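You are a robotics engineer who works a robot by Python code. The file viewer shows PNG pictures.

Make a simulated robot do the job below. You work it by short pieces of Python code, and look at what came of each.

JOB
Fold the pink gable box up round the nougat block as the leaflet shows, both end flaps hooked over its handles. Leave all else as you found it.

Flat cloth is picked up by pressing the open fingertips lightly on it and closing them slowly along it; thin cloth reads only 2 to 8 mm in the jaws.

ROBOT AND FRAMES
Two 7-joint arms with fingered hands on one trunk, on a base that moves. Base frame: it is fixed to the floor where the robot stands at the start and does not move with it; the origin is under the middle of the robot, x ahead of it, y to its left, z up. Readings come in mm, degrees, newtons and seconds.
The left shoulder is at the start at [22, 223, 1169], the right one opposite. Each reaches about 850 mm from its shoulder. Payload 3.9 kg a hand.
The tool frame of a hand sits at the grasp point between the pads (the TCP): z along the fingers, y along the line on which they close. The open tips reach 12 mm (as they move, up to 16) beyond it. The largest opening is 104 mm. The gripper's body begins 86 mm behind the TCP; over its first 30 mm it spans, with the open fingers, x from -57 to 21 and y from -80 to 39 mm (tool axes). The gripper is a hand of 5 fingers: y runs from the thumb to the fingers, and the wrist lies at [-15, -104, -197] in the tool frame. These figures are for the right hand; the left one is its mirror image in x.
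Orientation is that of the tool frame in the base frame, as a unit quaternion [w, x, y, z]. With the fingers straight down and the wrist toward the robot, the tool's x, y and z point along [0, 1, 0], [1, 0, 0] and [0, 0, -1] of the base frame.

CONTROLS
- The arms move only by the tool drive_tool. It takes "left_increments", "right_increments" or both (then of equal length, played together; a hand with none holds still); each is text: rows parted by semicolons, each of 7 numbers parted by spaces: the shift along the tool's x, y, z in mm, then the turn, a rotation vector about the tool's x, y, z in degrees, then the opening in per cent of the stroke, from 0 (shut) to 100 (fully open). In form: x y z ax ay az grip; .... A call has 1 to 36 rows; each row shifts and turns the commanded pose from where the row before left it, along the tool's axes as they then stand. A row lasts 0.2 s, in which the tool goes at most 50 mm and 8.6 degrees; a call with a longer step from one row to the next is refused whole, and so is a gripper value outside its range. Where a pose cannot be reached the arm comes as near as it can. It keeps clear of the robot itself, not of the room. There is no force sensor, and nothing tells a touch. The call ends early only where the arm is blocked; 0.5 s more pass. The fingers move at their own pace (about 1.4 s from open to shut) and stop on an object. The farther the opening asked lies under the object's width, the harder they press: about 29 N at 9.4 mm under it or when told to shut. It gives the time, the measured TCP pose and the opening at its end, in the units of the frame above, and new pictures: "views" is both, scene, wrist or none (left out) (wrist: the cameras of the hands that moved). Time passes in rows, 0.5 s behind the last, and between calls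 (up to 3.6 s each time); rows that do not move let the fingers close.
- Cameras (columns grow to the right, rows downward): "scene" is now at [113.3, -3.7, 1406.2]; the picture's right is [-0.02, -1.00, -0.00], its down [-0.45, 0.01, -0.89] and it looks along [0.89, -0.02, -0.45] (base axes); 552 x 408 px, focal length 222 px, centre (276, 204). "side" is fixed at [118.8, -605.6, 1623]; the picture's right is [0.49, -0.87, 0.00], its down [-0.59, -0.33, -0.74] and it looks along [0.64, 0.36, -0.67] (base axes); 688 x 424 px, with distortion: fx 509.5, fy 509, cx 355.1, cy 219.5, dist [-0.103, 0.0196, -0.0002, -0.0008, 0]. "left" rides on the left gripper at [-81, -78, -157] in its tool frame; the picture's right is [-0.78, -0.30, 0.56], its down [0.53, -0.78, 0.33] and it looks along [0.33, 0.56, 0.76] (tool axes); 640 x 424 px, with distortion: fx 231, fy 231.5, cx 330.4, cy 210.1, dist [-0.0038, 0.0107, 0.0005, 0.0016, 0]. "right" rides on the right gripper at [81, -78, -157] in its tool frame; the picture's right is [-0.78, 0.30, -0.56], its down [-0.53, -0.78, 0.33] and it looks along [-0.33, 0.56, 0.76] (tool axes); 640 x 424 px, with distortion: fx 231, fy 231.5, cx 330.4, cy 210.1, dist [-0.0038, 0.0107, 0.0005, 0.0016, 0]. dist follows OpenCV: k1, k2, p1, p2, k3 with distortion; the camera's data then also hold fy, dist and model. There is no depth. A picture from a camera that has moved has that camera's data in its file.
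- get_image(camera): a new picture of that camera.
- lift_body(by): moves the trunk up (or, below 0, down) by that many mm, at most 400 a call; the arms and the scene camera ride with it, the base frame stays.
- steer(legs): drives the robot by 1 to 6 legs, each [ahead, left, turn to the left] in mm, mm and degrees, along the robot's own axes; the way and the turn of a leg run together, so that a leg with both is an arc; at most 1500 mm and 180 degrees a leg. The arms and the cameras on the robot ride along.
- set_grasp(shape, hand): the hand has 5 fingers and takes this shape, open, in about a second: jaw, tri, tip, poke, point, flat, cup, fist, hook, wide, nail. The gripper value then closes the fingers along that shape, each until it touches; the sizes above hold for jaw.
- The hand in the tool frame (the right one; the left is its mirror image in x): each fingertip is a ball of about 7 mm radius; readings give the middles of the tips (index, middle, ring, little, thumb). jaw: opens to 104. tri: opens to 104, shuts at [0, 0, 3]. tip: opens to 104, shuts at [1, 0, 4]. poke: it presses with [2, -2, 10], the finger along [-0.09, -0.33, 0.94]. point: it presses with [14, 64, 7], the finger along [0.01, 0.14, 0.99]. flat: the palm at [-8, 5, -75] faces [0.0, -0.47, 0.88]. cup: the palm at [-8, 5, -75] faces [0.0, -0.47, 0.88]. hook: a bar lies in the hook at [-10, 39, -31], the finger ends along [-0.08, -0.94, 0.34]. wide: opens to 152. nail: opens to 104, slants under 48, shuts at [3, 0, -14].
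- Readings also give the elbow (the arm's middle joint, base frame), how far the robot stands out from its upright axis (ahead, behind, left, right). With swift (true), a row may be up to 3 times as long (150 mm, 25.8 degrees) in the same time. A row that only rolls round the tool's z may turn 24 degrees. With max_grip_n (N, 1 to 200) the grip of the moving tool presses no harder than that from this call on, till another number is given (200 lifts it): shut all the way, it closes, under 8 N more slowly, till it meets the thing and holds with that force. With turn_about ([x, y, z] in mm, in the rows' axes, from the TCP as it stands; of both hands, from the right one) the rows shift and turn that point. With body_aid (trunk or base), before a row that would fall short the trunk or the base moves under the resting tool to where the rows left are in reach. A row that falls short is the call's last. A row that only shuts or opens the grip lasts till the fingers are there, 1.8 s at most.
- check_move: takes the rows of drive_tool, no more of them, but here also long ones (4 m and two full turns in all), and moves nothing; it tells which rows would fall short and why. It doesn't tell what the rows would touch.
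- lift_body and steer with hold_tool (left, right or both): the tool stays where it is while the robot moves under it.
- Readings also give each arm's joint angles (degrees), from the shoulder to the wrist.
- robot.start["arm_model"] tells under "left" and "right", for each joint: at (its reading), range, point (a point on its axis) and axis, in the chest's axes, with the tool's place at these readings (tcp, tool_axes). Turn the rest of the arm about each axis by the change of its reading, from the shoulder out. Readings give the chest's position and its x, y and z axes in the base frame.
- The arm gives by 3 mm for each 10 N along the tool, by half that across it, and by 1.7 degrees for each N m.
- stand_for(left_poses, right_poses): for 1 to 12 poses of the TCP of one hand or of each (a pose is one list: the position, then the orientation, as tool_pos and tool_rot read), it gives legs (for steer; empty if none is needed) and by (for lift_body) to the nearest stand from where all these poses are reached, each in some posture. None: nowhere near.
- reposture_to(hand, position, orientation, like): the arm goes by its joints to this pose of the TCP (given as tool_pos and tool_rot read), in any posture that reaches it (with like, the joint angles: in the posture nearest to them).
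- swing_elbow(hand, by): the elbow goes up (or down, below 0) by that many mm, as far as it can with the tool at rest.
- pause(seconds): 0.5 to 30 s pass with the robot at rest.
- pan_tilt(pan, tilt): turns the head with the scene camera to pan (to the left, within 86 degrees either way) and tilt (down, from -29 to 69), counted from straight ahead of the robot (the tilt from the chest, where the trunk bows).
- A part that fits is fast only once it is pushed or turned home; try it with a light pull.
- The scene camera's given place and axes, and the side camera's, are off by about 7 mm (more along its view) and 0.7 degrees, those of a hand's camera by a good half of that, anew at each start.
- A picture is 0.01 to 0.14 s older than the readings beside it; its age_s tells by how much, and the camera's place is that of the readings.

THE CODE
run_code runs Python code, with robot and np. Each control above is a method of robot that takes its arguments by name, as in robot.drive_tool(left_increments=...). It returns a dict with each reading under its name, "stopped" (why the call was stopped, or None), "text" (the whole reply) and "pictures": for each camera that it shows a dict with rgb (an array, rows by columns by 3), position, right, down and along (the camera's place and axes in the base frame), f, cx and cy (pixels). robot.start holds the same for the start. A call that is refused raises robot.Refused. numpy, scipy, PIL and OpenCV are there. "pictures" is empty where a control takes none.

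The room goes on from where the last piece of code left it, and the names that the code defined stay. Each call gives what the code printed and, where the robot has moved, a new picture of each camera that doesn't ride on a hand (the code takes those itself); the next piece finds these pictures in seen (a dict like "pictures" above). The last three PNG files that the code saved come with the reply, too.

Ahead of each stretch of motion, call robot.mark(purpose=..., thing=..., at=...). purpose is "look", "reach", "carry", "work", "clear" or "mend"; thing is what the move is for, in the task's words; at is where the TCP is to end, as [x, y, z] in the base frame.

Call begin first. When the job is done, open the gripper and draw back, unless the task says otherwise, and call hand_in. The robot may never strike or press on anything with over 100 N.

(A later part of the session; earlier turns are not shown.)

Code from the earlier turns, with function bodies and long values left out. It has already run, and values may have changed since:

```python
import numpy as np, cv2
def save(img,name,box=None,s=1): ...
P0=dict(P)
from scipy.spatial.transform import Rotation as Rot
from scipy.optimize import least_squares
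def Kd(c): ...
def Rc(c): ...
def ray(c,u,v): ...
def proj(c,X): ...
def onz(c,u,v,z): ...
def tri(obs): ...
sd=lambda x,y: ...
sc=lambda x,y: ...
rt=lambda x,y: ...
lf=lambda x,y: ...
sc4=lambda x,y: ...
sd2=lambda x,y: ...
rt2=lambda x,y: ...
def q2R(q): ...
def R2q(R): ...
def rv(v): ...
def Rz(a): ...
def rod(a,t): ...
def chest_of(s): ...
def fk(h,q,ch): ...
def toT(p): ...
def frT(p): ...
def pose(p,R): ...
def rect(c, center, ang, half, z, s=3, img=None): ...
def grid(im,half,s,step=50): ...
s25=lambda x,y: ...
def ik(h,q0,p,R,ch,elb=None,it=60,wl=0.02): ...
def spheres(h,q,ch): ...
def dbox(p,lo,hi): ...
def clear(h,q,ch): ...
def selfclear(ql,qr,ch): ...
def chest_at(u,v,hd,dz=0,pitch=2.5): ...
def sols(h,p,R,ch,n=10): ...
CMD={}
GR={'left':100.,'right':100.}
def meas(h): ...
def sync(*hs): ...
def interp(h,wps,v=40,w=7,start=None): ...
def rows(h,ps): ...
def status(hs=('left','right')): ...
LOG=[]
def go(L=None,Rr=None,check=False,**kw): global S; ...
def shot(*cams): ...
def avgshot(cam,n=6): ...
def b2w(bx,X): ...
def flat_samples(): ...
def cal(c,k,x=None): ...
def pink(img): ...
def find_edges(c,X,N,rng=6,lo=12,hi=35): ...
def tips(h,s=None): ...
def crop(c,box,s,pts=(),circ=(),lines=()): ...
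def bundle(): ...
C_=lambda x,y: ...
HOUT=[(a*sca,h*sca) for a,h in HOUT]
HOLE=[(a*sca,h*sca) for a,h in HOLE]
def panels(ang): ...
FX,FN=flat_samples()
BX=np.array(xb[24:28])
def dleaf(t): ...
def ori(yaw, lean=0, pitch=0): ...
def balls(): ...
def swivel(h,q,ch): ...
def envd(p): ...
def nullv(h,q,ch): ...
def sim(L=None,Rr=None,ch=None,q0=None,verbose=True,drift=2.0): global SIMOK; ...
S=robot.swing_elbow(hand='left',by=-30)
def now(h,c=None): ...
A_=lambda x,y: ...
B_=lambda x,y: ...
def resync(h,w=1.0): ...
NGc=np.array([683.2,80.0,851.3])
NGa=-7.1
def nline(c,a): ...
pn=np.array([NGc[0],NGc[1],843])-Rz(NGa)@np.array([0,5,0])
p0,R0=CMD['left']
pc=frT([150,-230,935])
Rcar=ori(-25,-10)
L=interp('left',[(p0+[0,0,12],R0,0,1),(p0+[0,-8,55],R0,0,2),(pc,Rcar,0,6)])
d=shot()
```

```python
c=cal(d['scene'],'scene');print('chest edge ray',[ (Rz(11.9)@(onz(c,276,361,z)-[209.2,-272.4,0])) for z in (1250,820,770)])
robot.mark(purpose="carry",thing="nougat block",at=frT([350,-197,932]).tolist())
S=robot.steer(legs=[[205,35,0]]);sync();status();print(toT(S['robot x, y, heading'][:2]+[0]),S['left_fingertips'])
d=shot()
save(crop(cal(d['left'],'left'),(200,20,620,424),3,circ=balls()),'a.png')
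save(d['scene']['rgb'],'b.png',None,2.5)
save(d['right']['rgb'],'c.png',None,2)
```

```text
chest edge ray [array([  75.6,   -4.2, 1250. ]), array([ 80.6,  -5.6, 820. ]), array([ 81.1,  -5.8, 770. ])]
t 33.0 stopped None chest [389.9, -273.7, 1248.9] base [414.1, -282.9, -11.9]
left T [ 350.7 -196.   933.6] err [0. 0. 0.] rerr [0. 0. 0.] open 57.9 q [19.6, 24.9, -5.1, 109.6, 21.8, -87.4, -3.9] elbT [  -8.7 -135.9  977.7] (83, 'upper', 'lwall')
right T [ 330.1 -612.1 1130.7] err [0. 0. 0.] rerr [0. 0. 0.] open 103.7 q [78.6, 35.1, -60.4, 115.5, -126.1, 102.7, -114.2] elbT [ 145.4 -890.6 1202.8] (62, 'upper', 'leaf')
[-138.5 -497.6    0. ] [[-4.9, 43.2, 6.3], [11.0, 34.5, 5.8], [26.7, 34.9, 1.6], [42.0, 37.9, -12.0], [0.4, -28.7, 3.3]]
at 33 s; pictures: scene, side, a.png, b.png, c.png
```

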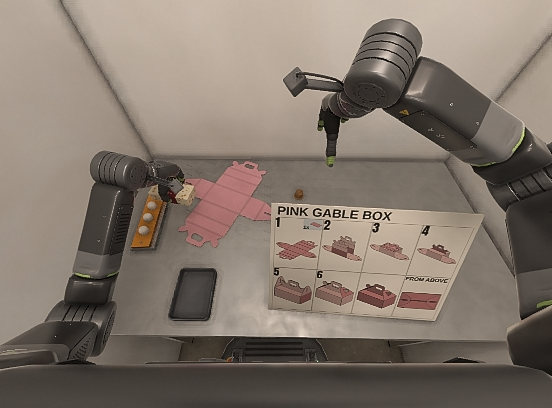

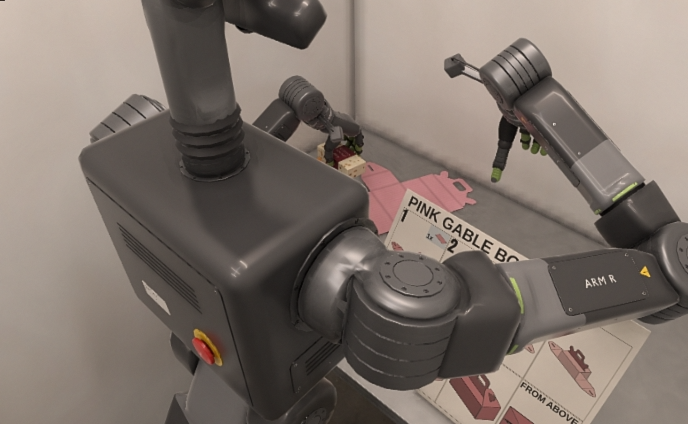

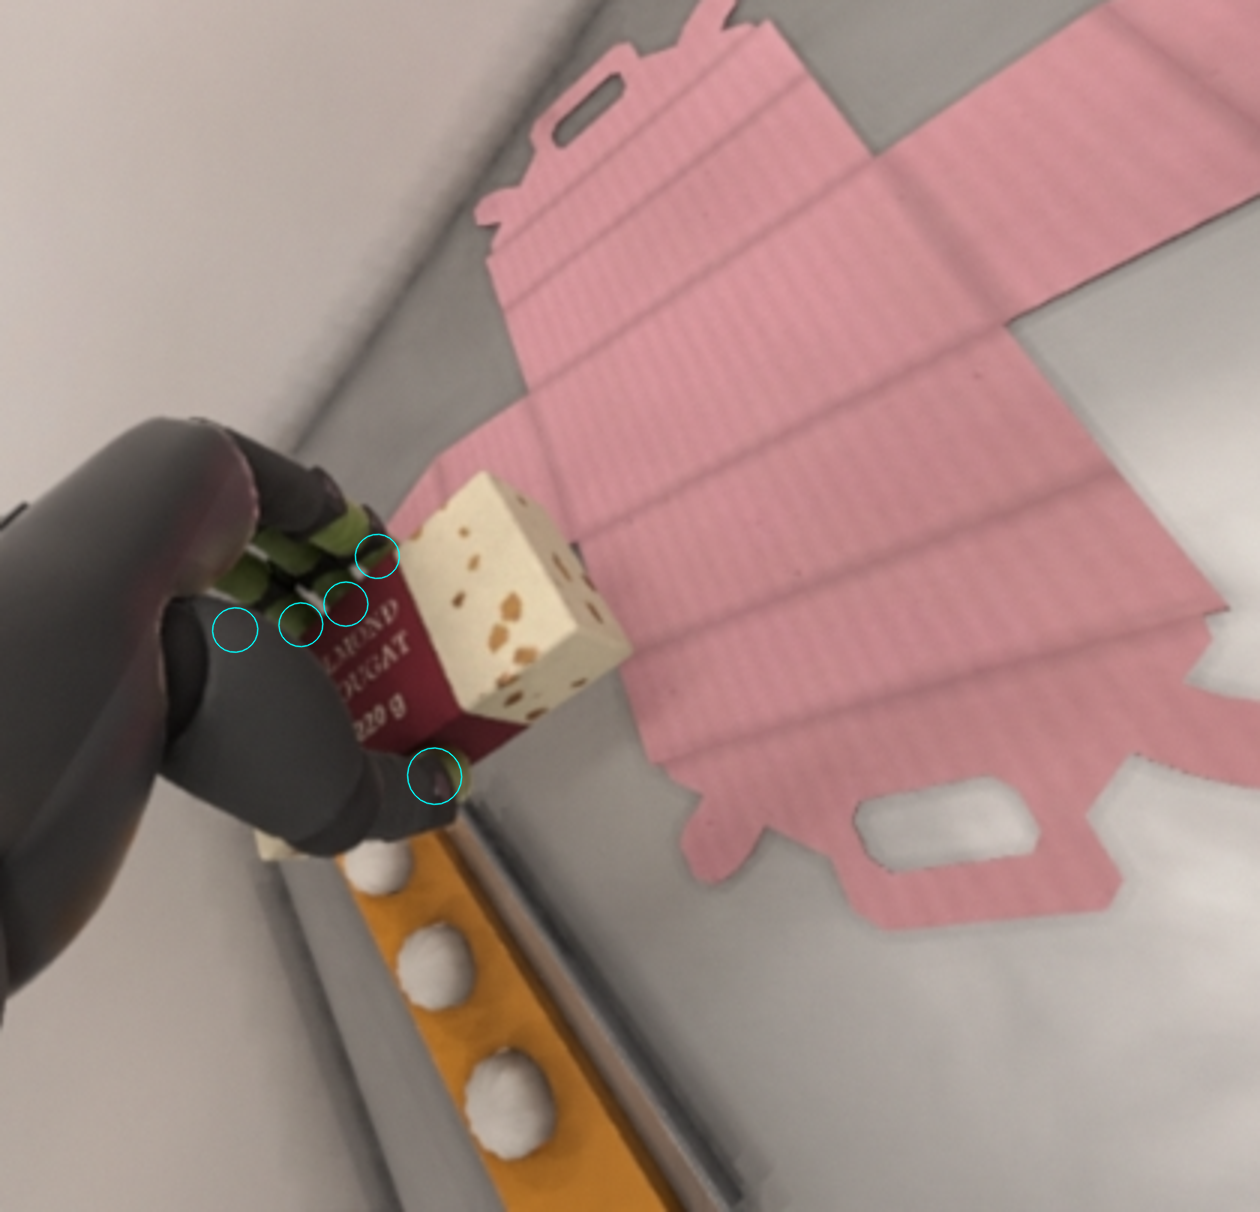

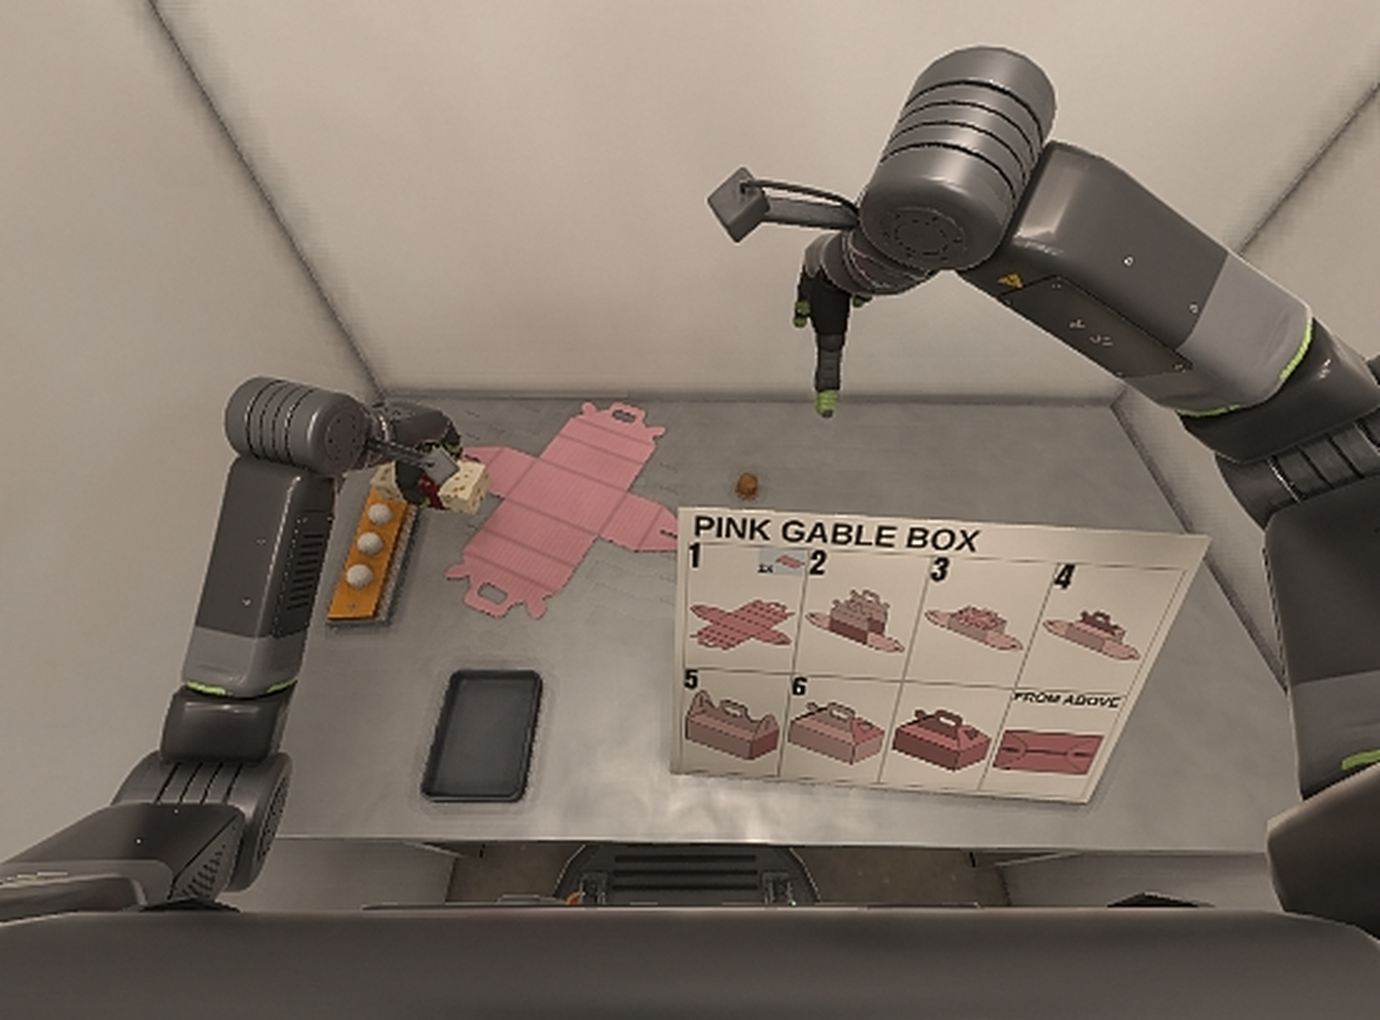

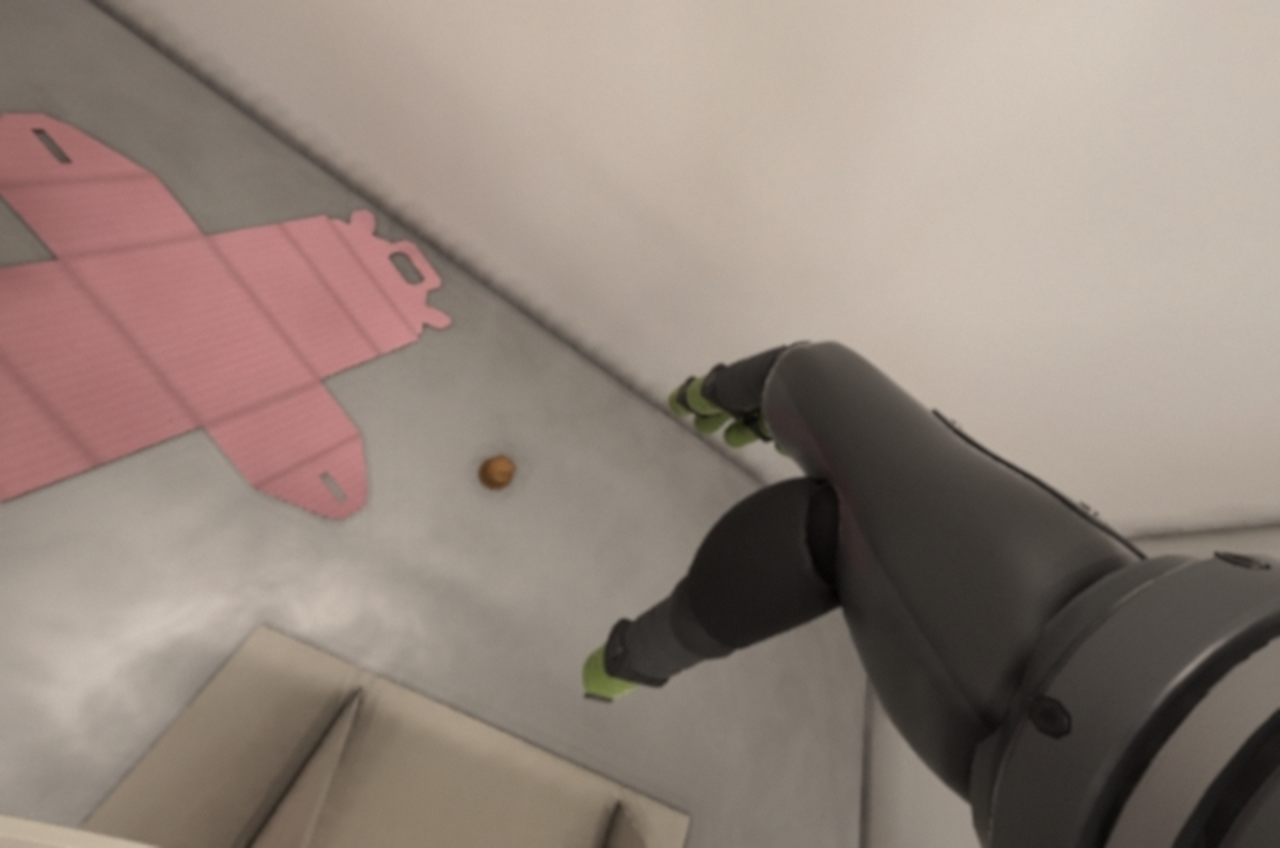

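```python
D2=d
for k in ('left','right','scene'): D2[k]=avgshot(k,4)
def fitflat(c,bx,it=3,rng=4,mask=None):
    for i in range(it):
        E=find_edges(c,b2w(bx,FX),FN@Rz(bx[3]).T,rng)
        if mask is not None: E=[e for e in E if mask(e)]
        idx=[e[0] for e in E];U=np.array([e[1] for e in E]);M=np.array([e[2] for e in E])
        r_=least_squares(lambda x:((proj(c,b2w(x,FX[idx]))-U)*M).sum(1),bx,loss='soft_l1',f_scale=.3);bx=r_.x
    return bx,(idx,U,M),np.median(abs(r_.fun))
new=[]
for k,c in [('left',D2['left']),('right',D2['right']),('scene',D2['scene']),('left',LOG[-2]['left'])]:
    bx,o,e=fitflat(cal(c,k),BX,rng=5);print(k,np.round(bx,2).tolist(),len(o[0]),e);new.append((k,c,1)+o)
    if k=='left' and c is D2['left']: bl=bx
def blines(bx,ang={},col=(0,255,0),only=None):
    o_=[]
    for k,(o,e,dd,poly,hole) in panels(ang).items():
        if only and not any(k.startswith(x) for x in only):continue
        for pl in (poly,hole):
            if pl is None:continue
            Q=np.array([o+a*e+h*dd for a,h in list(pl)+[pl[0]]])
            Q=np.concatenate([np.linspace(Q[i],Q[i+1],3) for i in range(len(Q)-1)])
            o_.append((b2w(bx,Q),col))
    return o_
cl=cal(D2['left'],'left')
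im=rect(cl,b2w(bl,[-150,0,0]),bl[3],(90,60),bl[2],8);
for a,h in HOUT+HOLE: cv2.circle(im,(int((90-a)*8),int((60-(150-135.56-h))*8)),3,(0,255,0),-1)
save(grid(im,(90,60),8,10),'a.png')
im=rect(cal(LOG[-2]['left'],'left'),b2w(bl,[0,-140,0]),bl[3]-90,(60,70),bl[2],8)
save(grid(im,(60,70),8,10),'b.png')
```

```text
left noise 1.6155423045436426
right noise 4.6239308863639454
scene noise 1.0863217472995124
left [990.91, -228.7, 818.3, -36.67] 112 0.2481664613262976
right [993.65, -230.26, 819.09, -36.47] 107 0.337740132259002
scene [991.75, -230.15, 819.93, -36.54] 129 0.11977459284127207
left [992.49, -228.55, 818.11, -36.52] 129 0.22490546329832076
at 33 s; pictures: a.png, b.png
```

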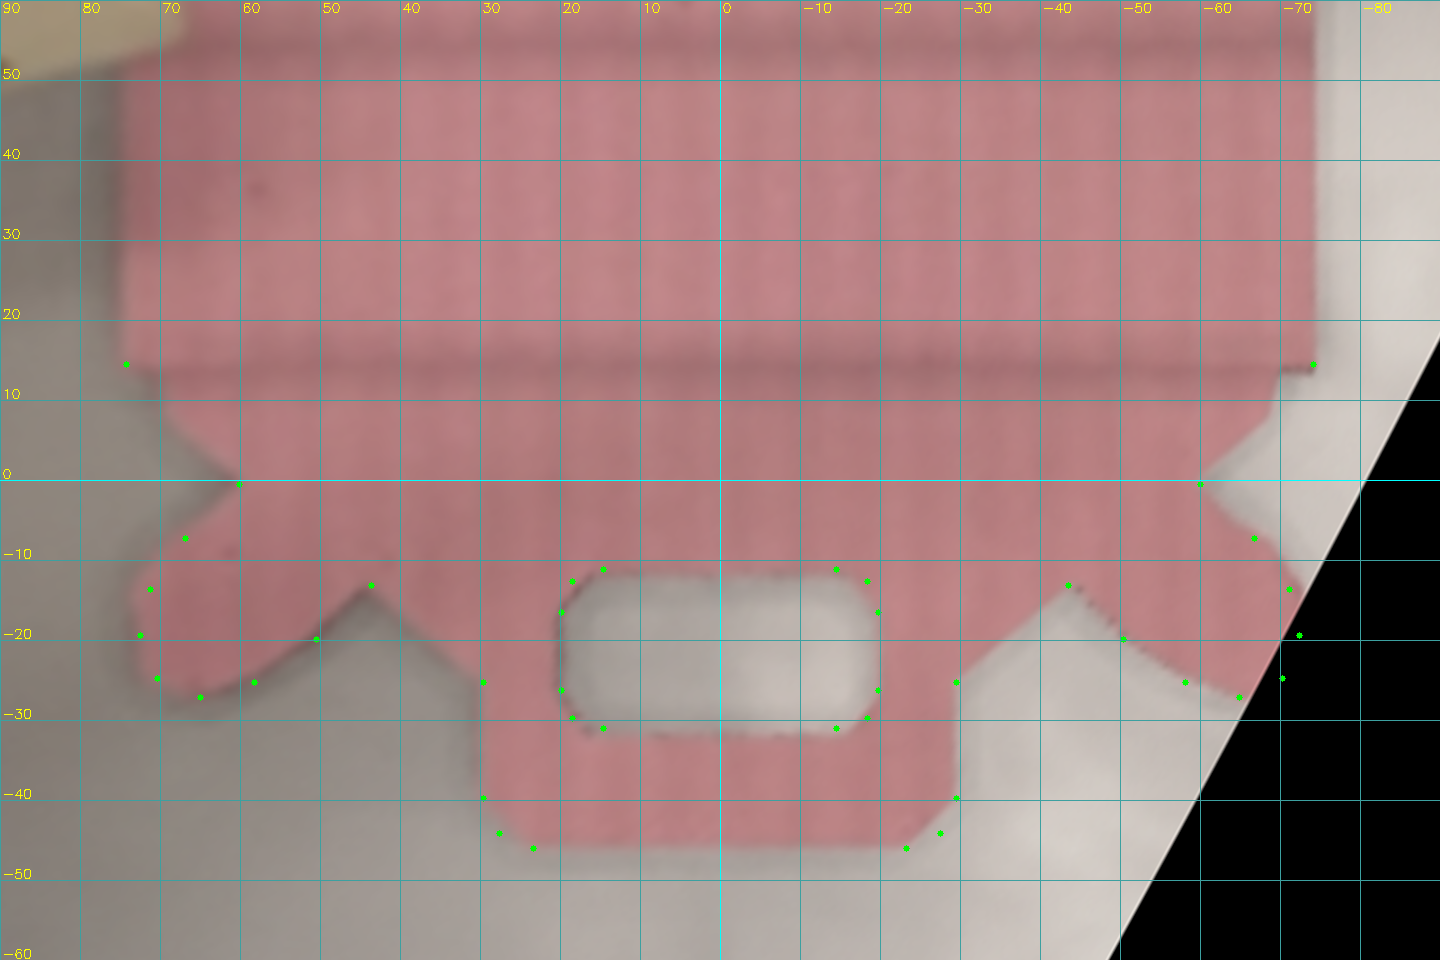

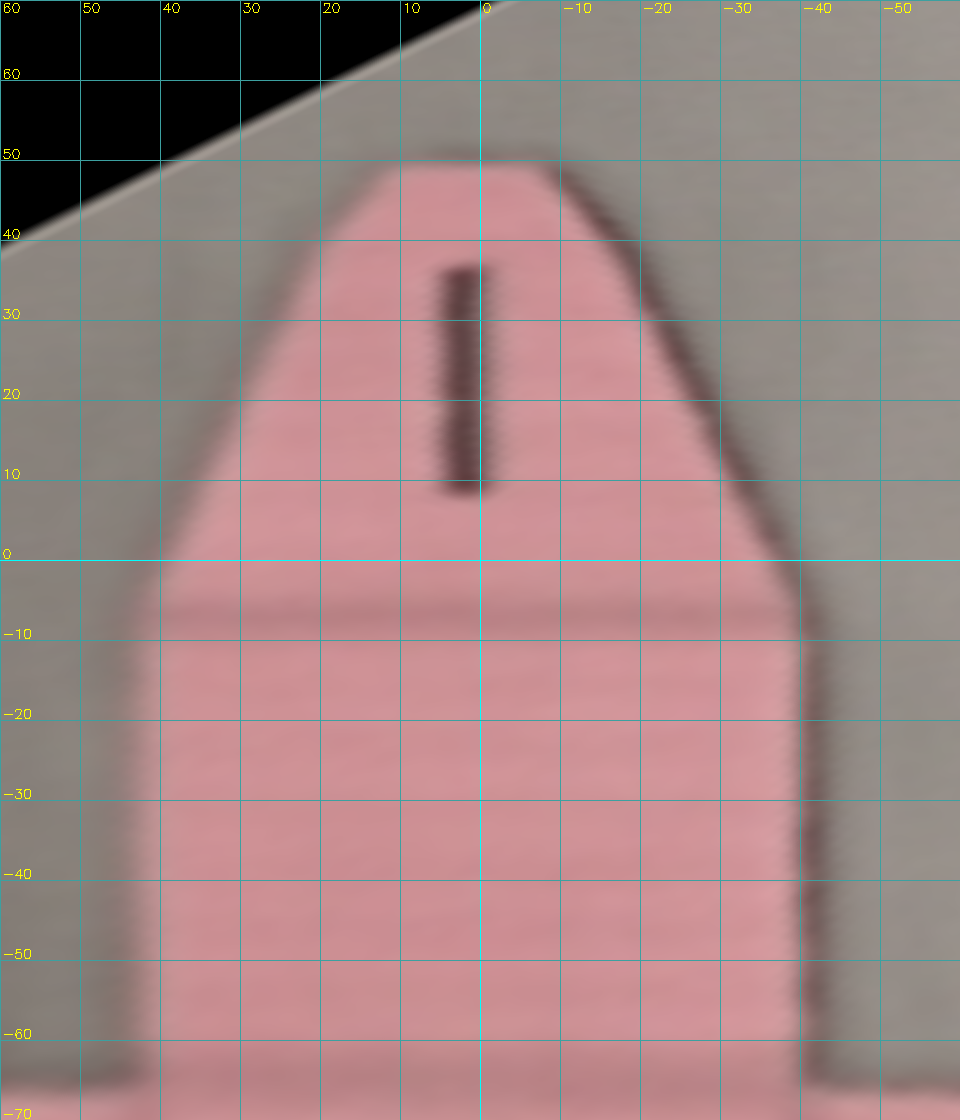

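```python
hout=[(70,0),(68.7,6),(60,14.3),(67,20.5),(71.5,26),(73.3,31),(73,36),(70.5,40),(65.5,41.5),(58,39),(50.5,34),(43.6,27.4),(29.7,39),(29.7,54),(23.5,60.3)]
HOUT=hout+[(-a,h) for a,h in hout[::-1]]
HOLE=[(15.5,26),(19,29),(20,33),(20,39),(19,43),(15.5,46.3),(-15.5,46.3),(-19,43),(-20,39),(-20,33),(-19,29),(-15.5,26)]
fo=[(41.3,0),(18.5,46),(9.5,56.3)];FOUT=fo+[(-a,h) for a,h in fo[::-1]]
SLOT=[(2.8,15),(2.8,43.5),(-2.8,43.5),(-2.8,15)]
FX,FN=flat_samples();ZT=817.
BX=np.array([992.2,-229.4,818.8,-36.58])
def toolcam(h,c):
    # the hand camera in the tool frame (free of pose noise)
    o=dict(c);o['position']=MOUNT[h][0];o['right'],o['down'],o['along']=MOUNT[h][1].T;return cal(o,h)
MOUNT={}
for h in ('left','right'):
    ms=[]
    for e in LOG+[dict(P0,S=robot.start)]:
        if h in e:
            R=q2R(e['S'][h+'_tool_rot']);p=np.array(e['S'][h+'_tool_pos']);ms.append((R.T@(e[h]['position']-p),R.T@Rc(e[h]).T))
    MOUNT[h]=(np.mean([m[0] for m in ms],0),Rot.from_matrix([m[1] for m in ms]).mean().as_matrix());print(h,MOUNT[h][0],np.std([m[0] for m in ms],0),np.round(MOUNT[h][1].T,3).tolist())
MOUNT['left']=(np.array([-81.3,-78,-157.3]),MOUNT['left'][1]);MOUNT['right']=(np.array([81.3,-78,-157.3]),MOUNT['right'][1]);MNT=MOUNT
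def worldcam(h,c,pose_):
    t=toolcam(h,c);p,R=pose_;o=dict(t);o['position']=p+R@t['position']
    for k in ('right','down','along'):o[k]=R@t[k]
    return o
pm,Rm=meas('left');p2,R2=now('left',D2['left']);print(pm-p2)
CMD['left']=((pm+p2)/2,Rot.from_matrix([Rm,R2]).mean().as_matrix())
cw=worldcam('left',D2['left'],CMD['left'])
U=np.array([(486,471),(577,628),(635,652),(258,858),(465,712),(530,726),(400,541)])/3+[200,20]
def f(x):
    M=np.array([(26.4,-59.6,0),(-26.4,-59.6,0),(-26.4,-59.6,-x[7]),(-26.4,59.6,0),(-26.4,-x[6],0),(-26.4,-x[6],-x[7]),(26.4,-x[6],0)])
    return np.r_[(proj(cw,M@(Rz(x[5])@rv([x[3],x[4],0])).T+x[:3])-U).ravel(),(x[7]-33)/2]
r_=least_squares(f,np.r_[CMD['left'][0]+[0,5,9],0,0,-21,24,33]);print(r_.x,r_.fun,'rel',r_.x[:3]-CMD['left'][0])
NX=r_.x;print(fitflat(cw,BX)[0])
```

```text
left [ -81.6  -78.9 -157.1] [0.7 0.8 1.1] [[-0.776, -0.295, 0.557], [0.534, -0.777, 0.333], [0.334, 0.556, 0.761]]
right [  81.9  -78.2 -157. ] [0.8 1.2 0.5] [[-0.776, 0.297, -0.556], [-0.535, -0.776, 0.333], [-0.332, 0.556, 0.762]]
[0.2 1.5 1.4]
[960.9 -85.6 940.    1.3   1.6 -23.7  25.5  30.2] [-0.  -1.  -0.1  0.5  0.4  0.8 -0.4 -0.3 -0.  -1.   0.7 -1.  -0.6  2.1 -1.4] rel [5.7 4.8 7. ]
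[ 991.  -227.9  819.1  -36.6]
at 33 s; pictures: none, as the robot has not moved
```

```python
p0,R0=CMD['left']
Rng=Rz(NX[5])@rv([NX[3],NX[4],0])
dR=Rz(-36.6)@rv([.5,.6,0])@Rng.T
Rpl=dR@R0; ppl=np.array([991.6,-228.6,818.8+32.5])-dR@(NX[:3]-p0);print(ppl)
L=interp('left',[(ppl+[-5,20,50],Rpl,0,4),(ppl+[0,0,10],Rpl,0,2)])
sim(L);assert SIMOK>25
robot.mark(purpose="carry",thing="nougat block",at=ppl.tolist())
go(L)
d=shot()
cw=worldcam('left',d['left'],CMD['left']);bx,o,e=fitflat(cw,BX);print(bx,len(o[0]),e)
save(crop(cw,(200,20,620,424),3,circ=balls(),lines=blines(bx)),'a.png')
```

```text
[ 985.  -232.1  844.3]
 sim left min clear (69, 'hand', 'table') row 5 ikerr 0 q [ 29.   19.7 -28.7  89.6  21.5 -68.3  -0.7] sw 33 elbT [  40.1 -168.   983.9]
 sim self (234, 'wrist', 'cam', 3)
t 35.5 stopped None chest [390.3, -273.7, 1249.9] base [414.0, -282.9, -11.9]
left T [ 412.6 -327.9  854.7] err [3.4 0.6 0.4] rerr [-0.2 -0.2 -0.2] open 58.5 q [26.0, 13.2, -19.5, 89.6, 17.3, -70.7, -9.1] elbT [  29.1 -204.1  969.6] (73, 'hand', 'table')
[ 990.5 -229.   817.8  -36.5] 99 0.3047679743395778
at 36 s; pictures: scene, side, a.png
```

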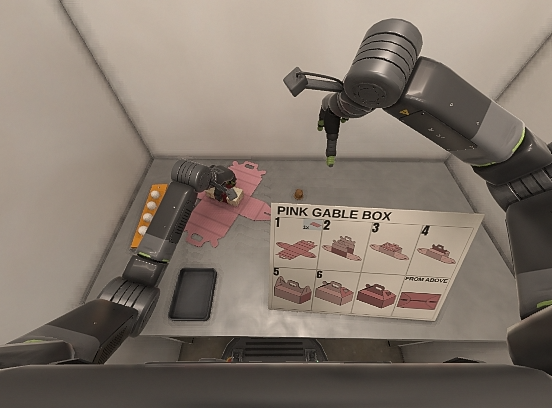

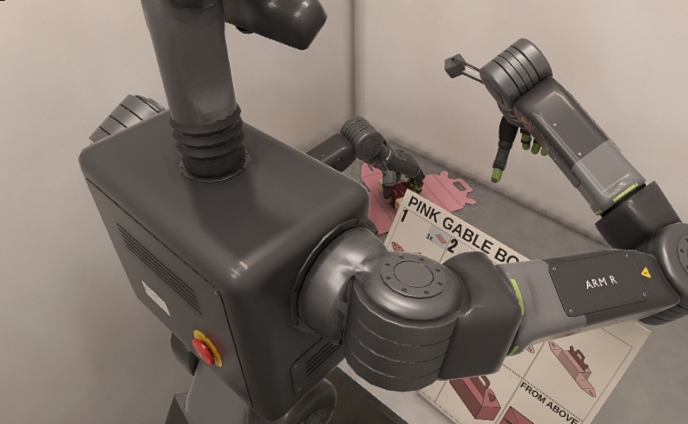

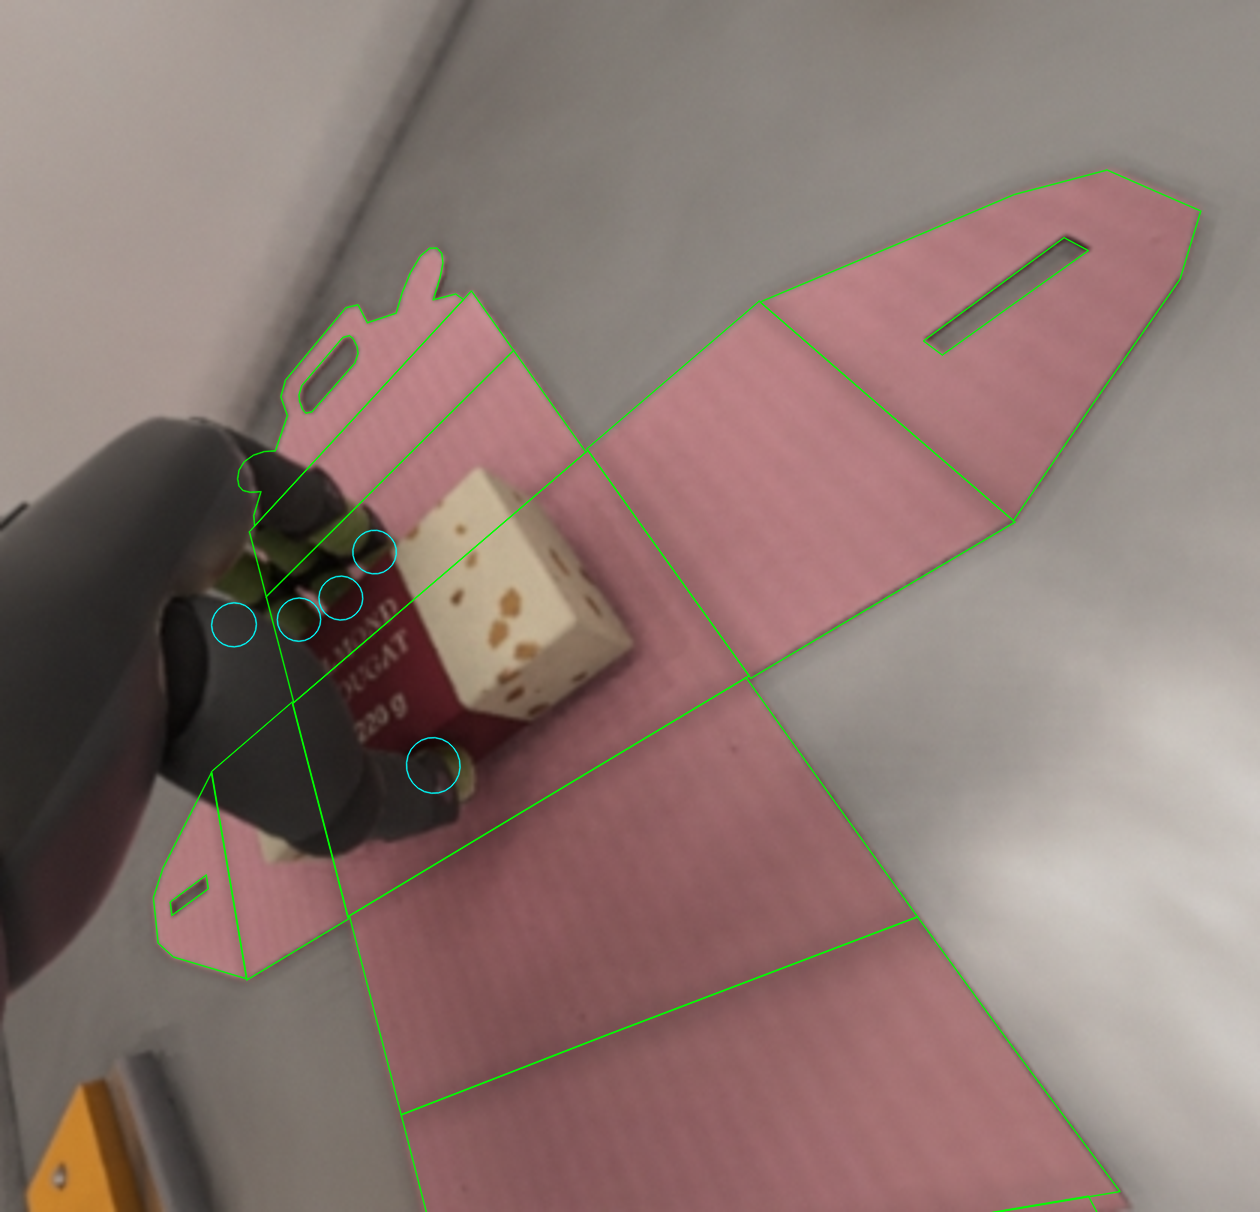

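```python
BX=bx.copy()
pp=ppl+[-1.1,-0.4,-1.3]
go(interp('left',[(pp+[0,0,3],Rpl,0,1),(pp,Rpl,0,1),(pp,Rpl,0,1),(pp,Rpl,100,1)]))
print(S['left_fingertips'])
bar=b2w(BX,[-(135.56+53.3),0,0]);Rh=ori(BX[3])
ph=bar+[0,0,70]
L=interp('left',[(pp+[0,0,20],Rpl,100,1),(pp+[-8,5,52],Rpl,100,1),(ph,Rh,100,5)])
sim(L);assert SIMOK>20
robot.mark(purpose="reach",thing="near handle of the pink gable box",at=ph.tolist())
go(L)
S=robot.set_grasp(shape='nail',hand='left');print(S['left_fingertips'],S['left_opening'])
d=shot()
cw=worldcam('left',d['left'],CMD['left']);bx,o,e=fitflat(cw,BX);print(bx,len(o[0]),e)
def hballs(h,r=7): return [(CMD[h][0]+CMD[h][1]@np.array(x),r) for x in S[h+'_fingertips']]
save(crop(cw,(200,20,620,424),3,circ=hballs('left')),'a.png')
save(crop(cal(d['scene'],'scene'),(130,130,300,290),7),'b.png')
```

```text
t 37.9 stopped None chest [389.9, -273.8, 1249.9] base [414.0, -282.9, -11.9]
left T [ 409.5 -328.   844.5] err [1.5 1.5 1.5] rerr [-0.2 -0.3 -0.2] open 103.1 q [25.0, 13.1, -19.8, 88.9, 16.8, -69.1, -9.1] elbT [  26.7 -204.5  967.3] (62, 'hand', 'table')
[[-5.5, 53.8, 4.1], [10.4, 59.2, 4.2], [26.7, 59.7, -0.1], [42.6, 56.6, -18.5], [0.2, -59.5, 2.2]]
 sim left min clear (5, 'upper', 'lwall') row 6 ikerr 0 q [  0.5  42.2 -10.7 123.7  39.9 -71.3   6.4] sw 49 elbT [-104.2  -52.1 1004.8]
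 sim self (223, 'wrist', 'cam', 1)
Traceback (most recent call last):
  File "code39", line 9, in <module>
    sim(L);assert SIMOK>20
                  ^^^^^^^^
AssertionError
at 38 s; pictures: scene, side
```

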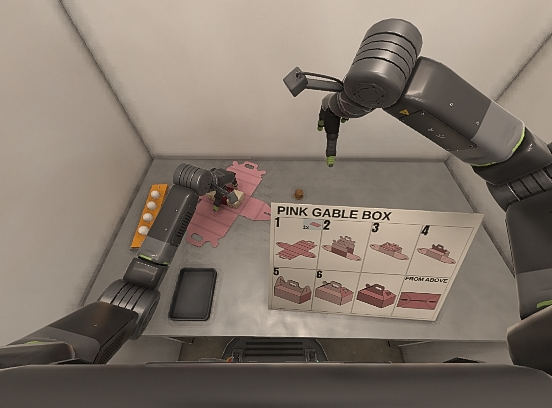

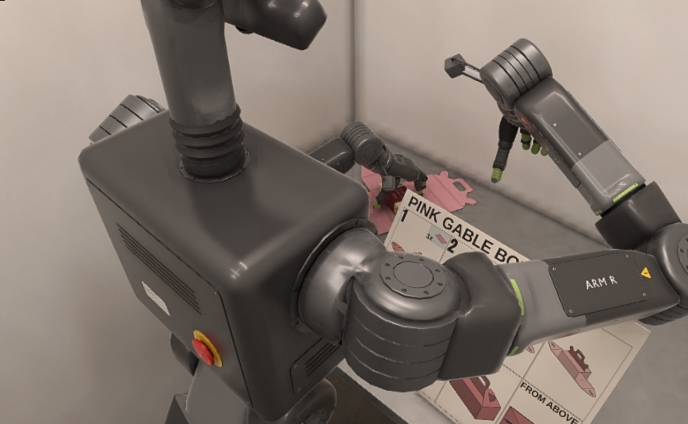

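```python
print(swivel('left',S['left_joint angles'],chest_of(S)))
for dr in (0,0.7): sim(L+interp('left',[(bar+[0,0,-5],Rh,100,3)],start=L[-1][:2]),drift=dr)
```

```text
21.82584549394539
 sim left min clear (26, 'hand', 'table') row 9 ikerr 0 q [ -6.2  24.4  -2.5 114.3  32.6 -68.5 -12.7] sw 32 elbT [-138.7 -135.1  950.8]
 sim self (222, 'wrist', 'cam', 1)
 sim left min clear (26, 'hand', 'table') row 9 ikerr 0 q [ -5.6  30.9  -7.5 114.3  34.  -64.7  -6.3] sw 40 elbT [-133.8 -103.5  966.9]
 sim self (222, 'wrist', 'cam', 1)
at 38 s; pictures: none, as the robot has not moved
```

```python
robot.mark(purpose="reach",thing="near handle of the pink gable box",at=ph.tolist())
go(L)
S=robot.set_grasp(shape='nail',hand='left');print(S['left_fingertips'],S['left_opening'])
d=shot()
cw=worldcam('left',d['left'],CMD['left']);bx,o,e=fitflat(cw,BX);print(bx,len(o[0]),e)
def hballs(h,r=7): return [(CMD[h][0]+CMD[h][1]@np.array(x),r) for x in S[h+'_fingertips']]
save(crop(cw,(200,20,620,424),3,circ=hballs('left')),'a.png')
save(crop(cal(d['scene'],'scene'),(130,130,300,290),7),'b.png')
```

```text
t 40.5 stopped None chest [387.8, -272.9, 1247.4] base [414.0, -282.9, -11.9]
left T [ 242.3 -246.9  888.1] err [ 0.1 -0.1  0.3] rerr [ 0.2 -0.3  0. ] open 103.1 q [-1.1, 26.9, 0.2, 123.9, 35.6, -81.7, -7.1] elbT [-114.  -120.5  955.4] (74, 'upper', 'lwall')
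[[-1.7, 54.3, 3.5], [9.5, -3.2, -42.2], [25.6, -8.1, -51.3], [37.3, -9.8, -56.2], [-0.5, -59.3, 1.7]] 100.1
[ 991.9 -229.6  817.4  -36.6] 95 0.19594828035857317
at 41 s; pictures: scene, side, a.png, b.png
```

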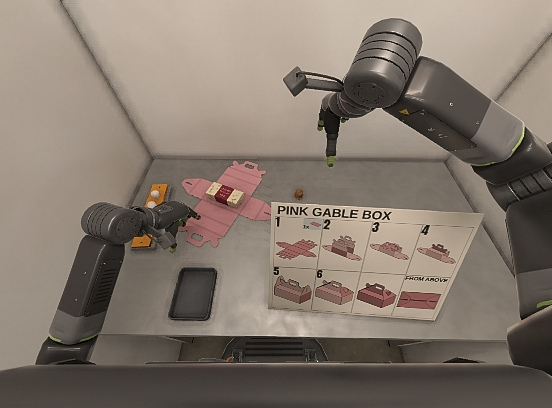

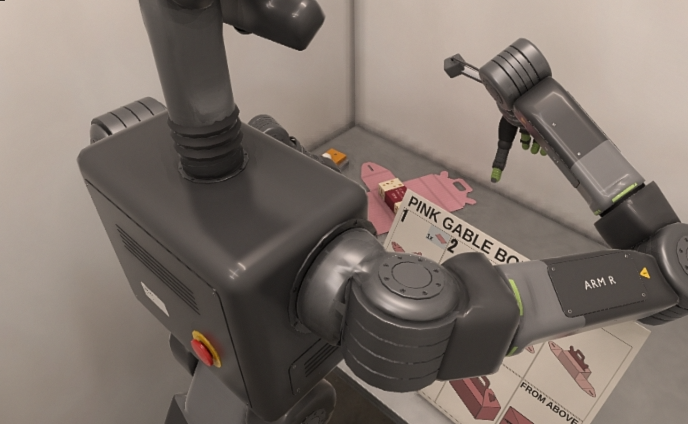

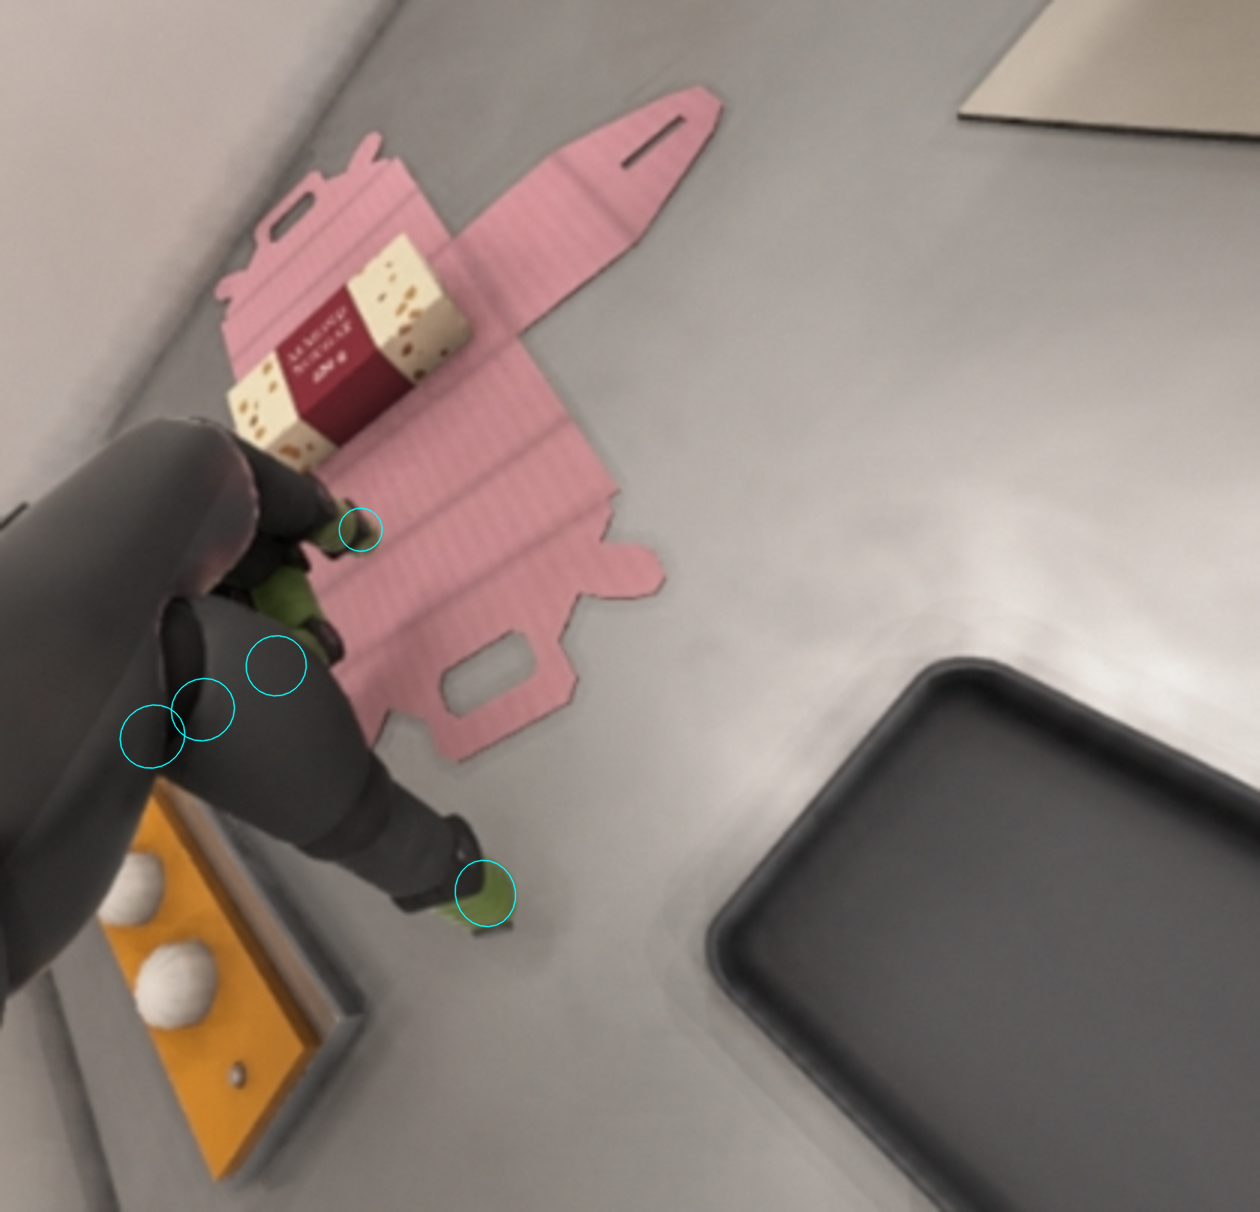

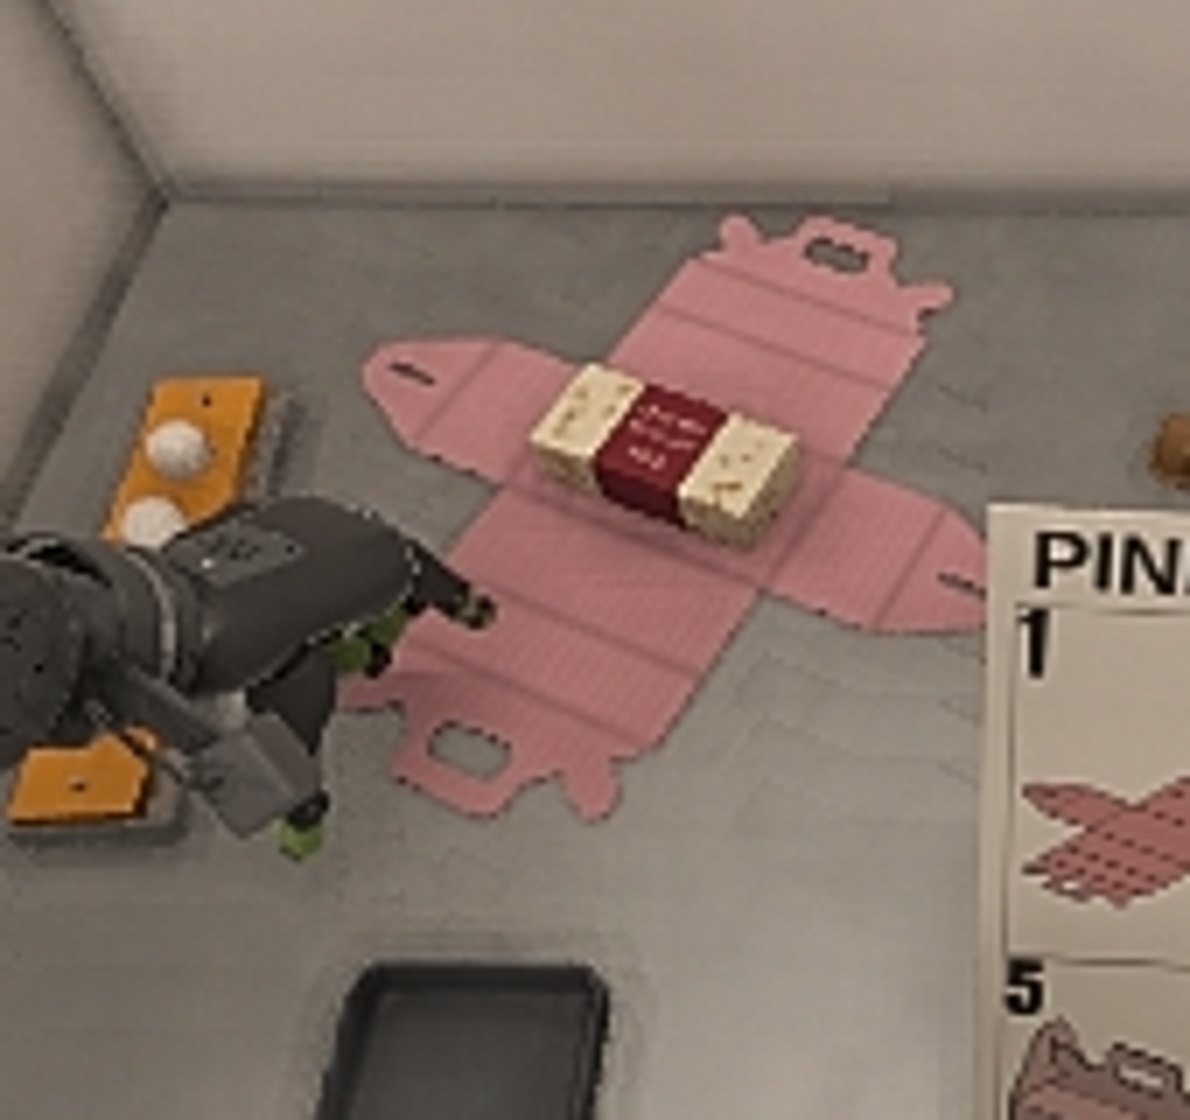

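```python
BX=bx.copy();bar=b2w(BX,[-(135.56+53.3),0,0])
GR['left']=23
go(interp('left',[(bar+[0,0,30],Rh,23,4),(None,None,23,2)]),max_grip_n=5)
print(S['left_fingertips'],S['left_opening'])
d=shot();d['left']=avgshot('left',4)
cw=worldcam('left',d['left'],CMD['left']);bx,o,e=fitflat(cw,BX);print(bx,len(o[0]),e)
save(crop(cw,(270,170,420,320),8,circ=hballs('left')),'a.png')
save(crop(cw,(270,170,420,320),8),'b.png')
save(crop(cal(d['scene'],'scene'),(140,190,220,270),12),'c.png')
```

```text
t 43.2 stopped None chest [387.8, -272.9, 1247.5] base [414.0, -282.9, -11.9]
left T [ 243.4 -246.   847.2] err [-0.5  0.7 -0.2] rerr [ 0.1 -0.4  0. ] open 27.2 q [-4.1, 24.9, -0.8, 118.8, 33.5, -74.8, -10.9] elbT [-130.1 -135.4  950.4] (59, 'hand', 'table')
[[-1.8, 19.3, -14.4], [8.7, -3.9, -47.1], [24.7, -7.0, -55.4], [37.1, -7.9, -61.2], [-2.2, -22.6, -14.9]] 27.2
left noise 4.538482159501901
[ 992.5 -229.4  818.6  -36.6] 87 0.22581419283502976
at 43 s; pictures: scene, side, a.png, b.png, c.png
```

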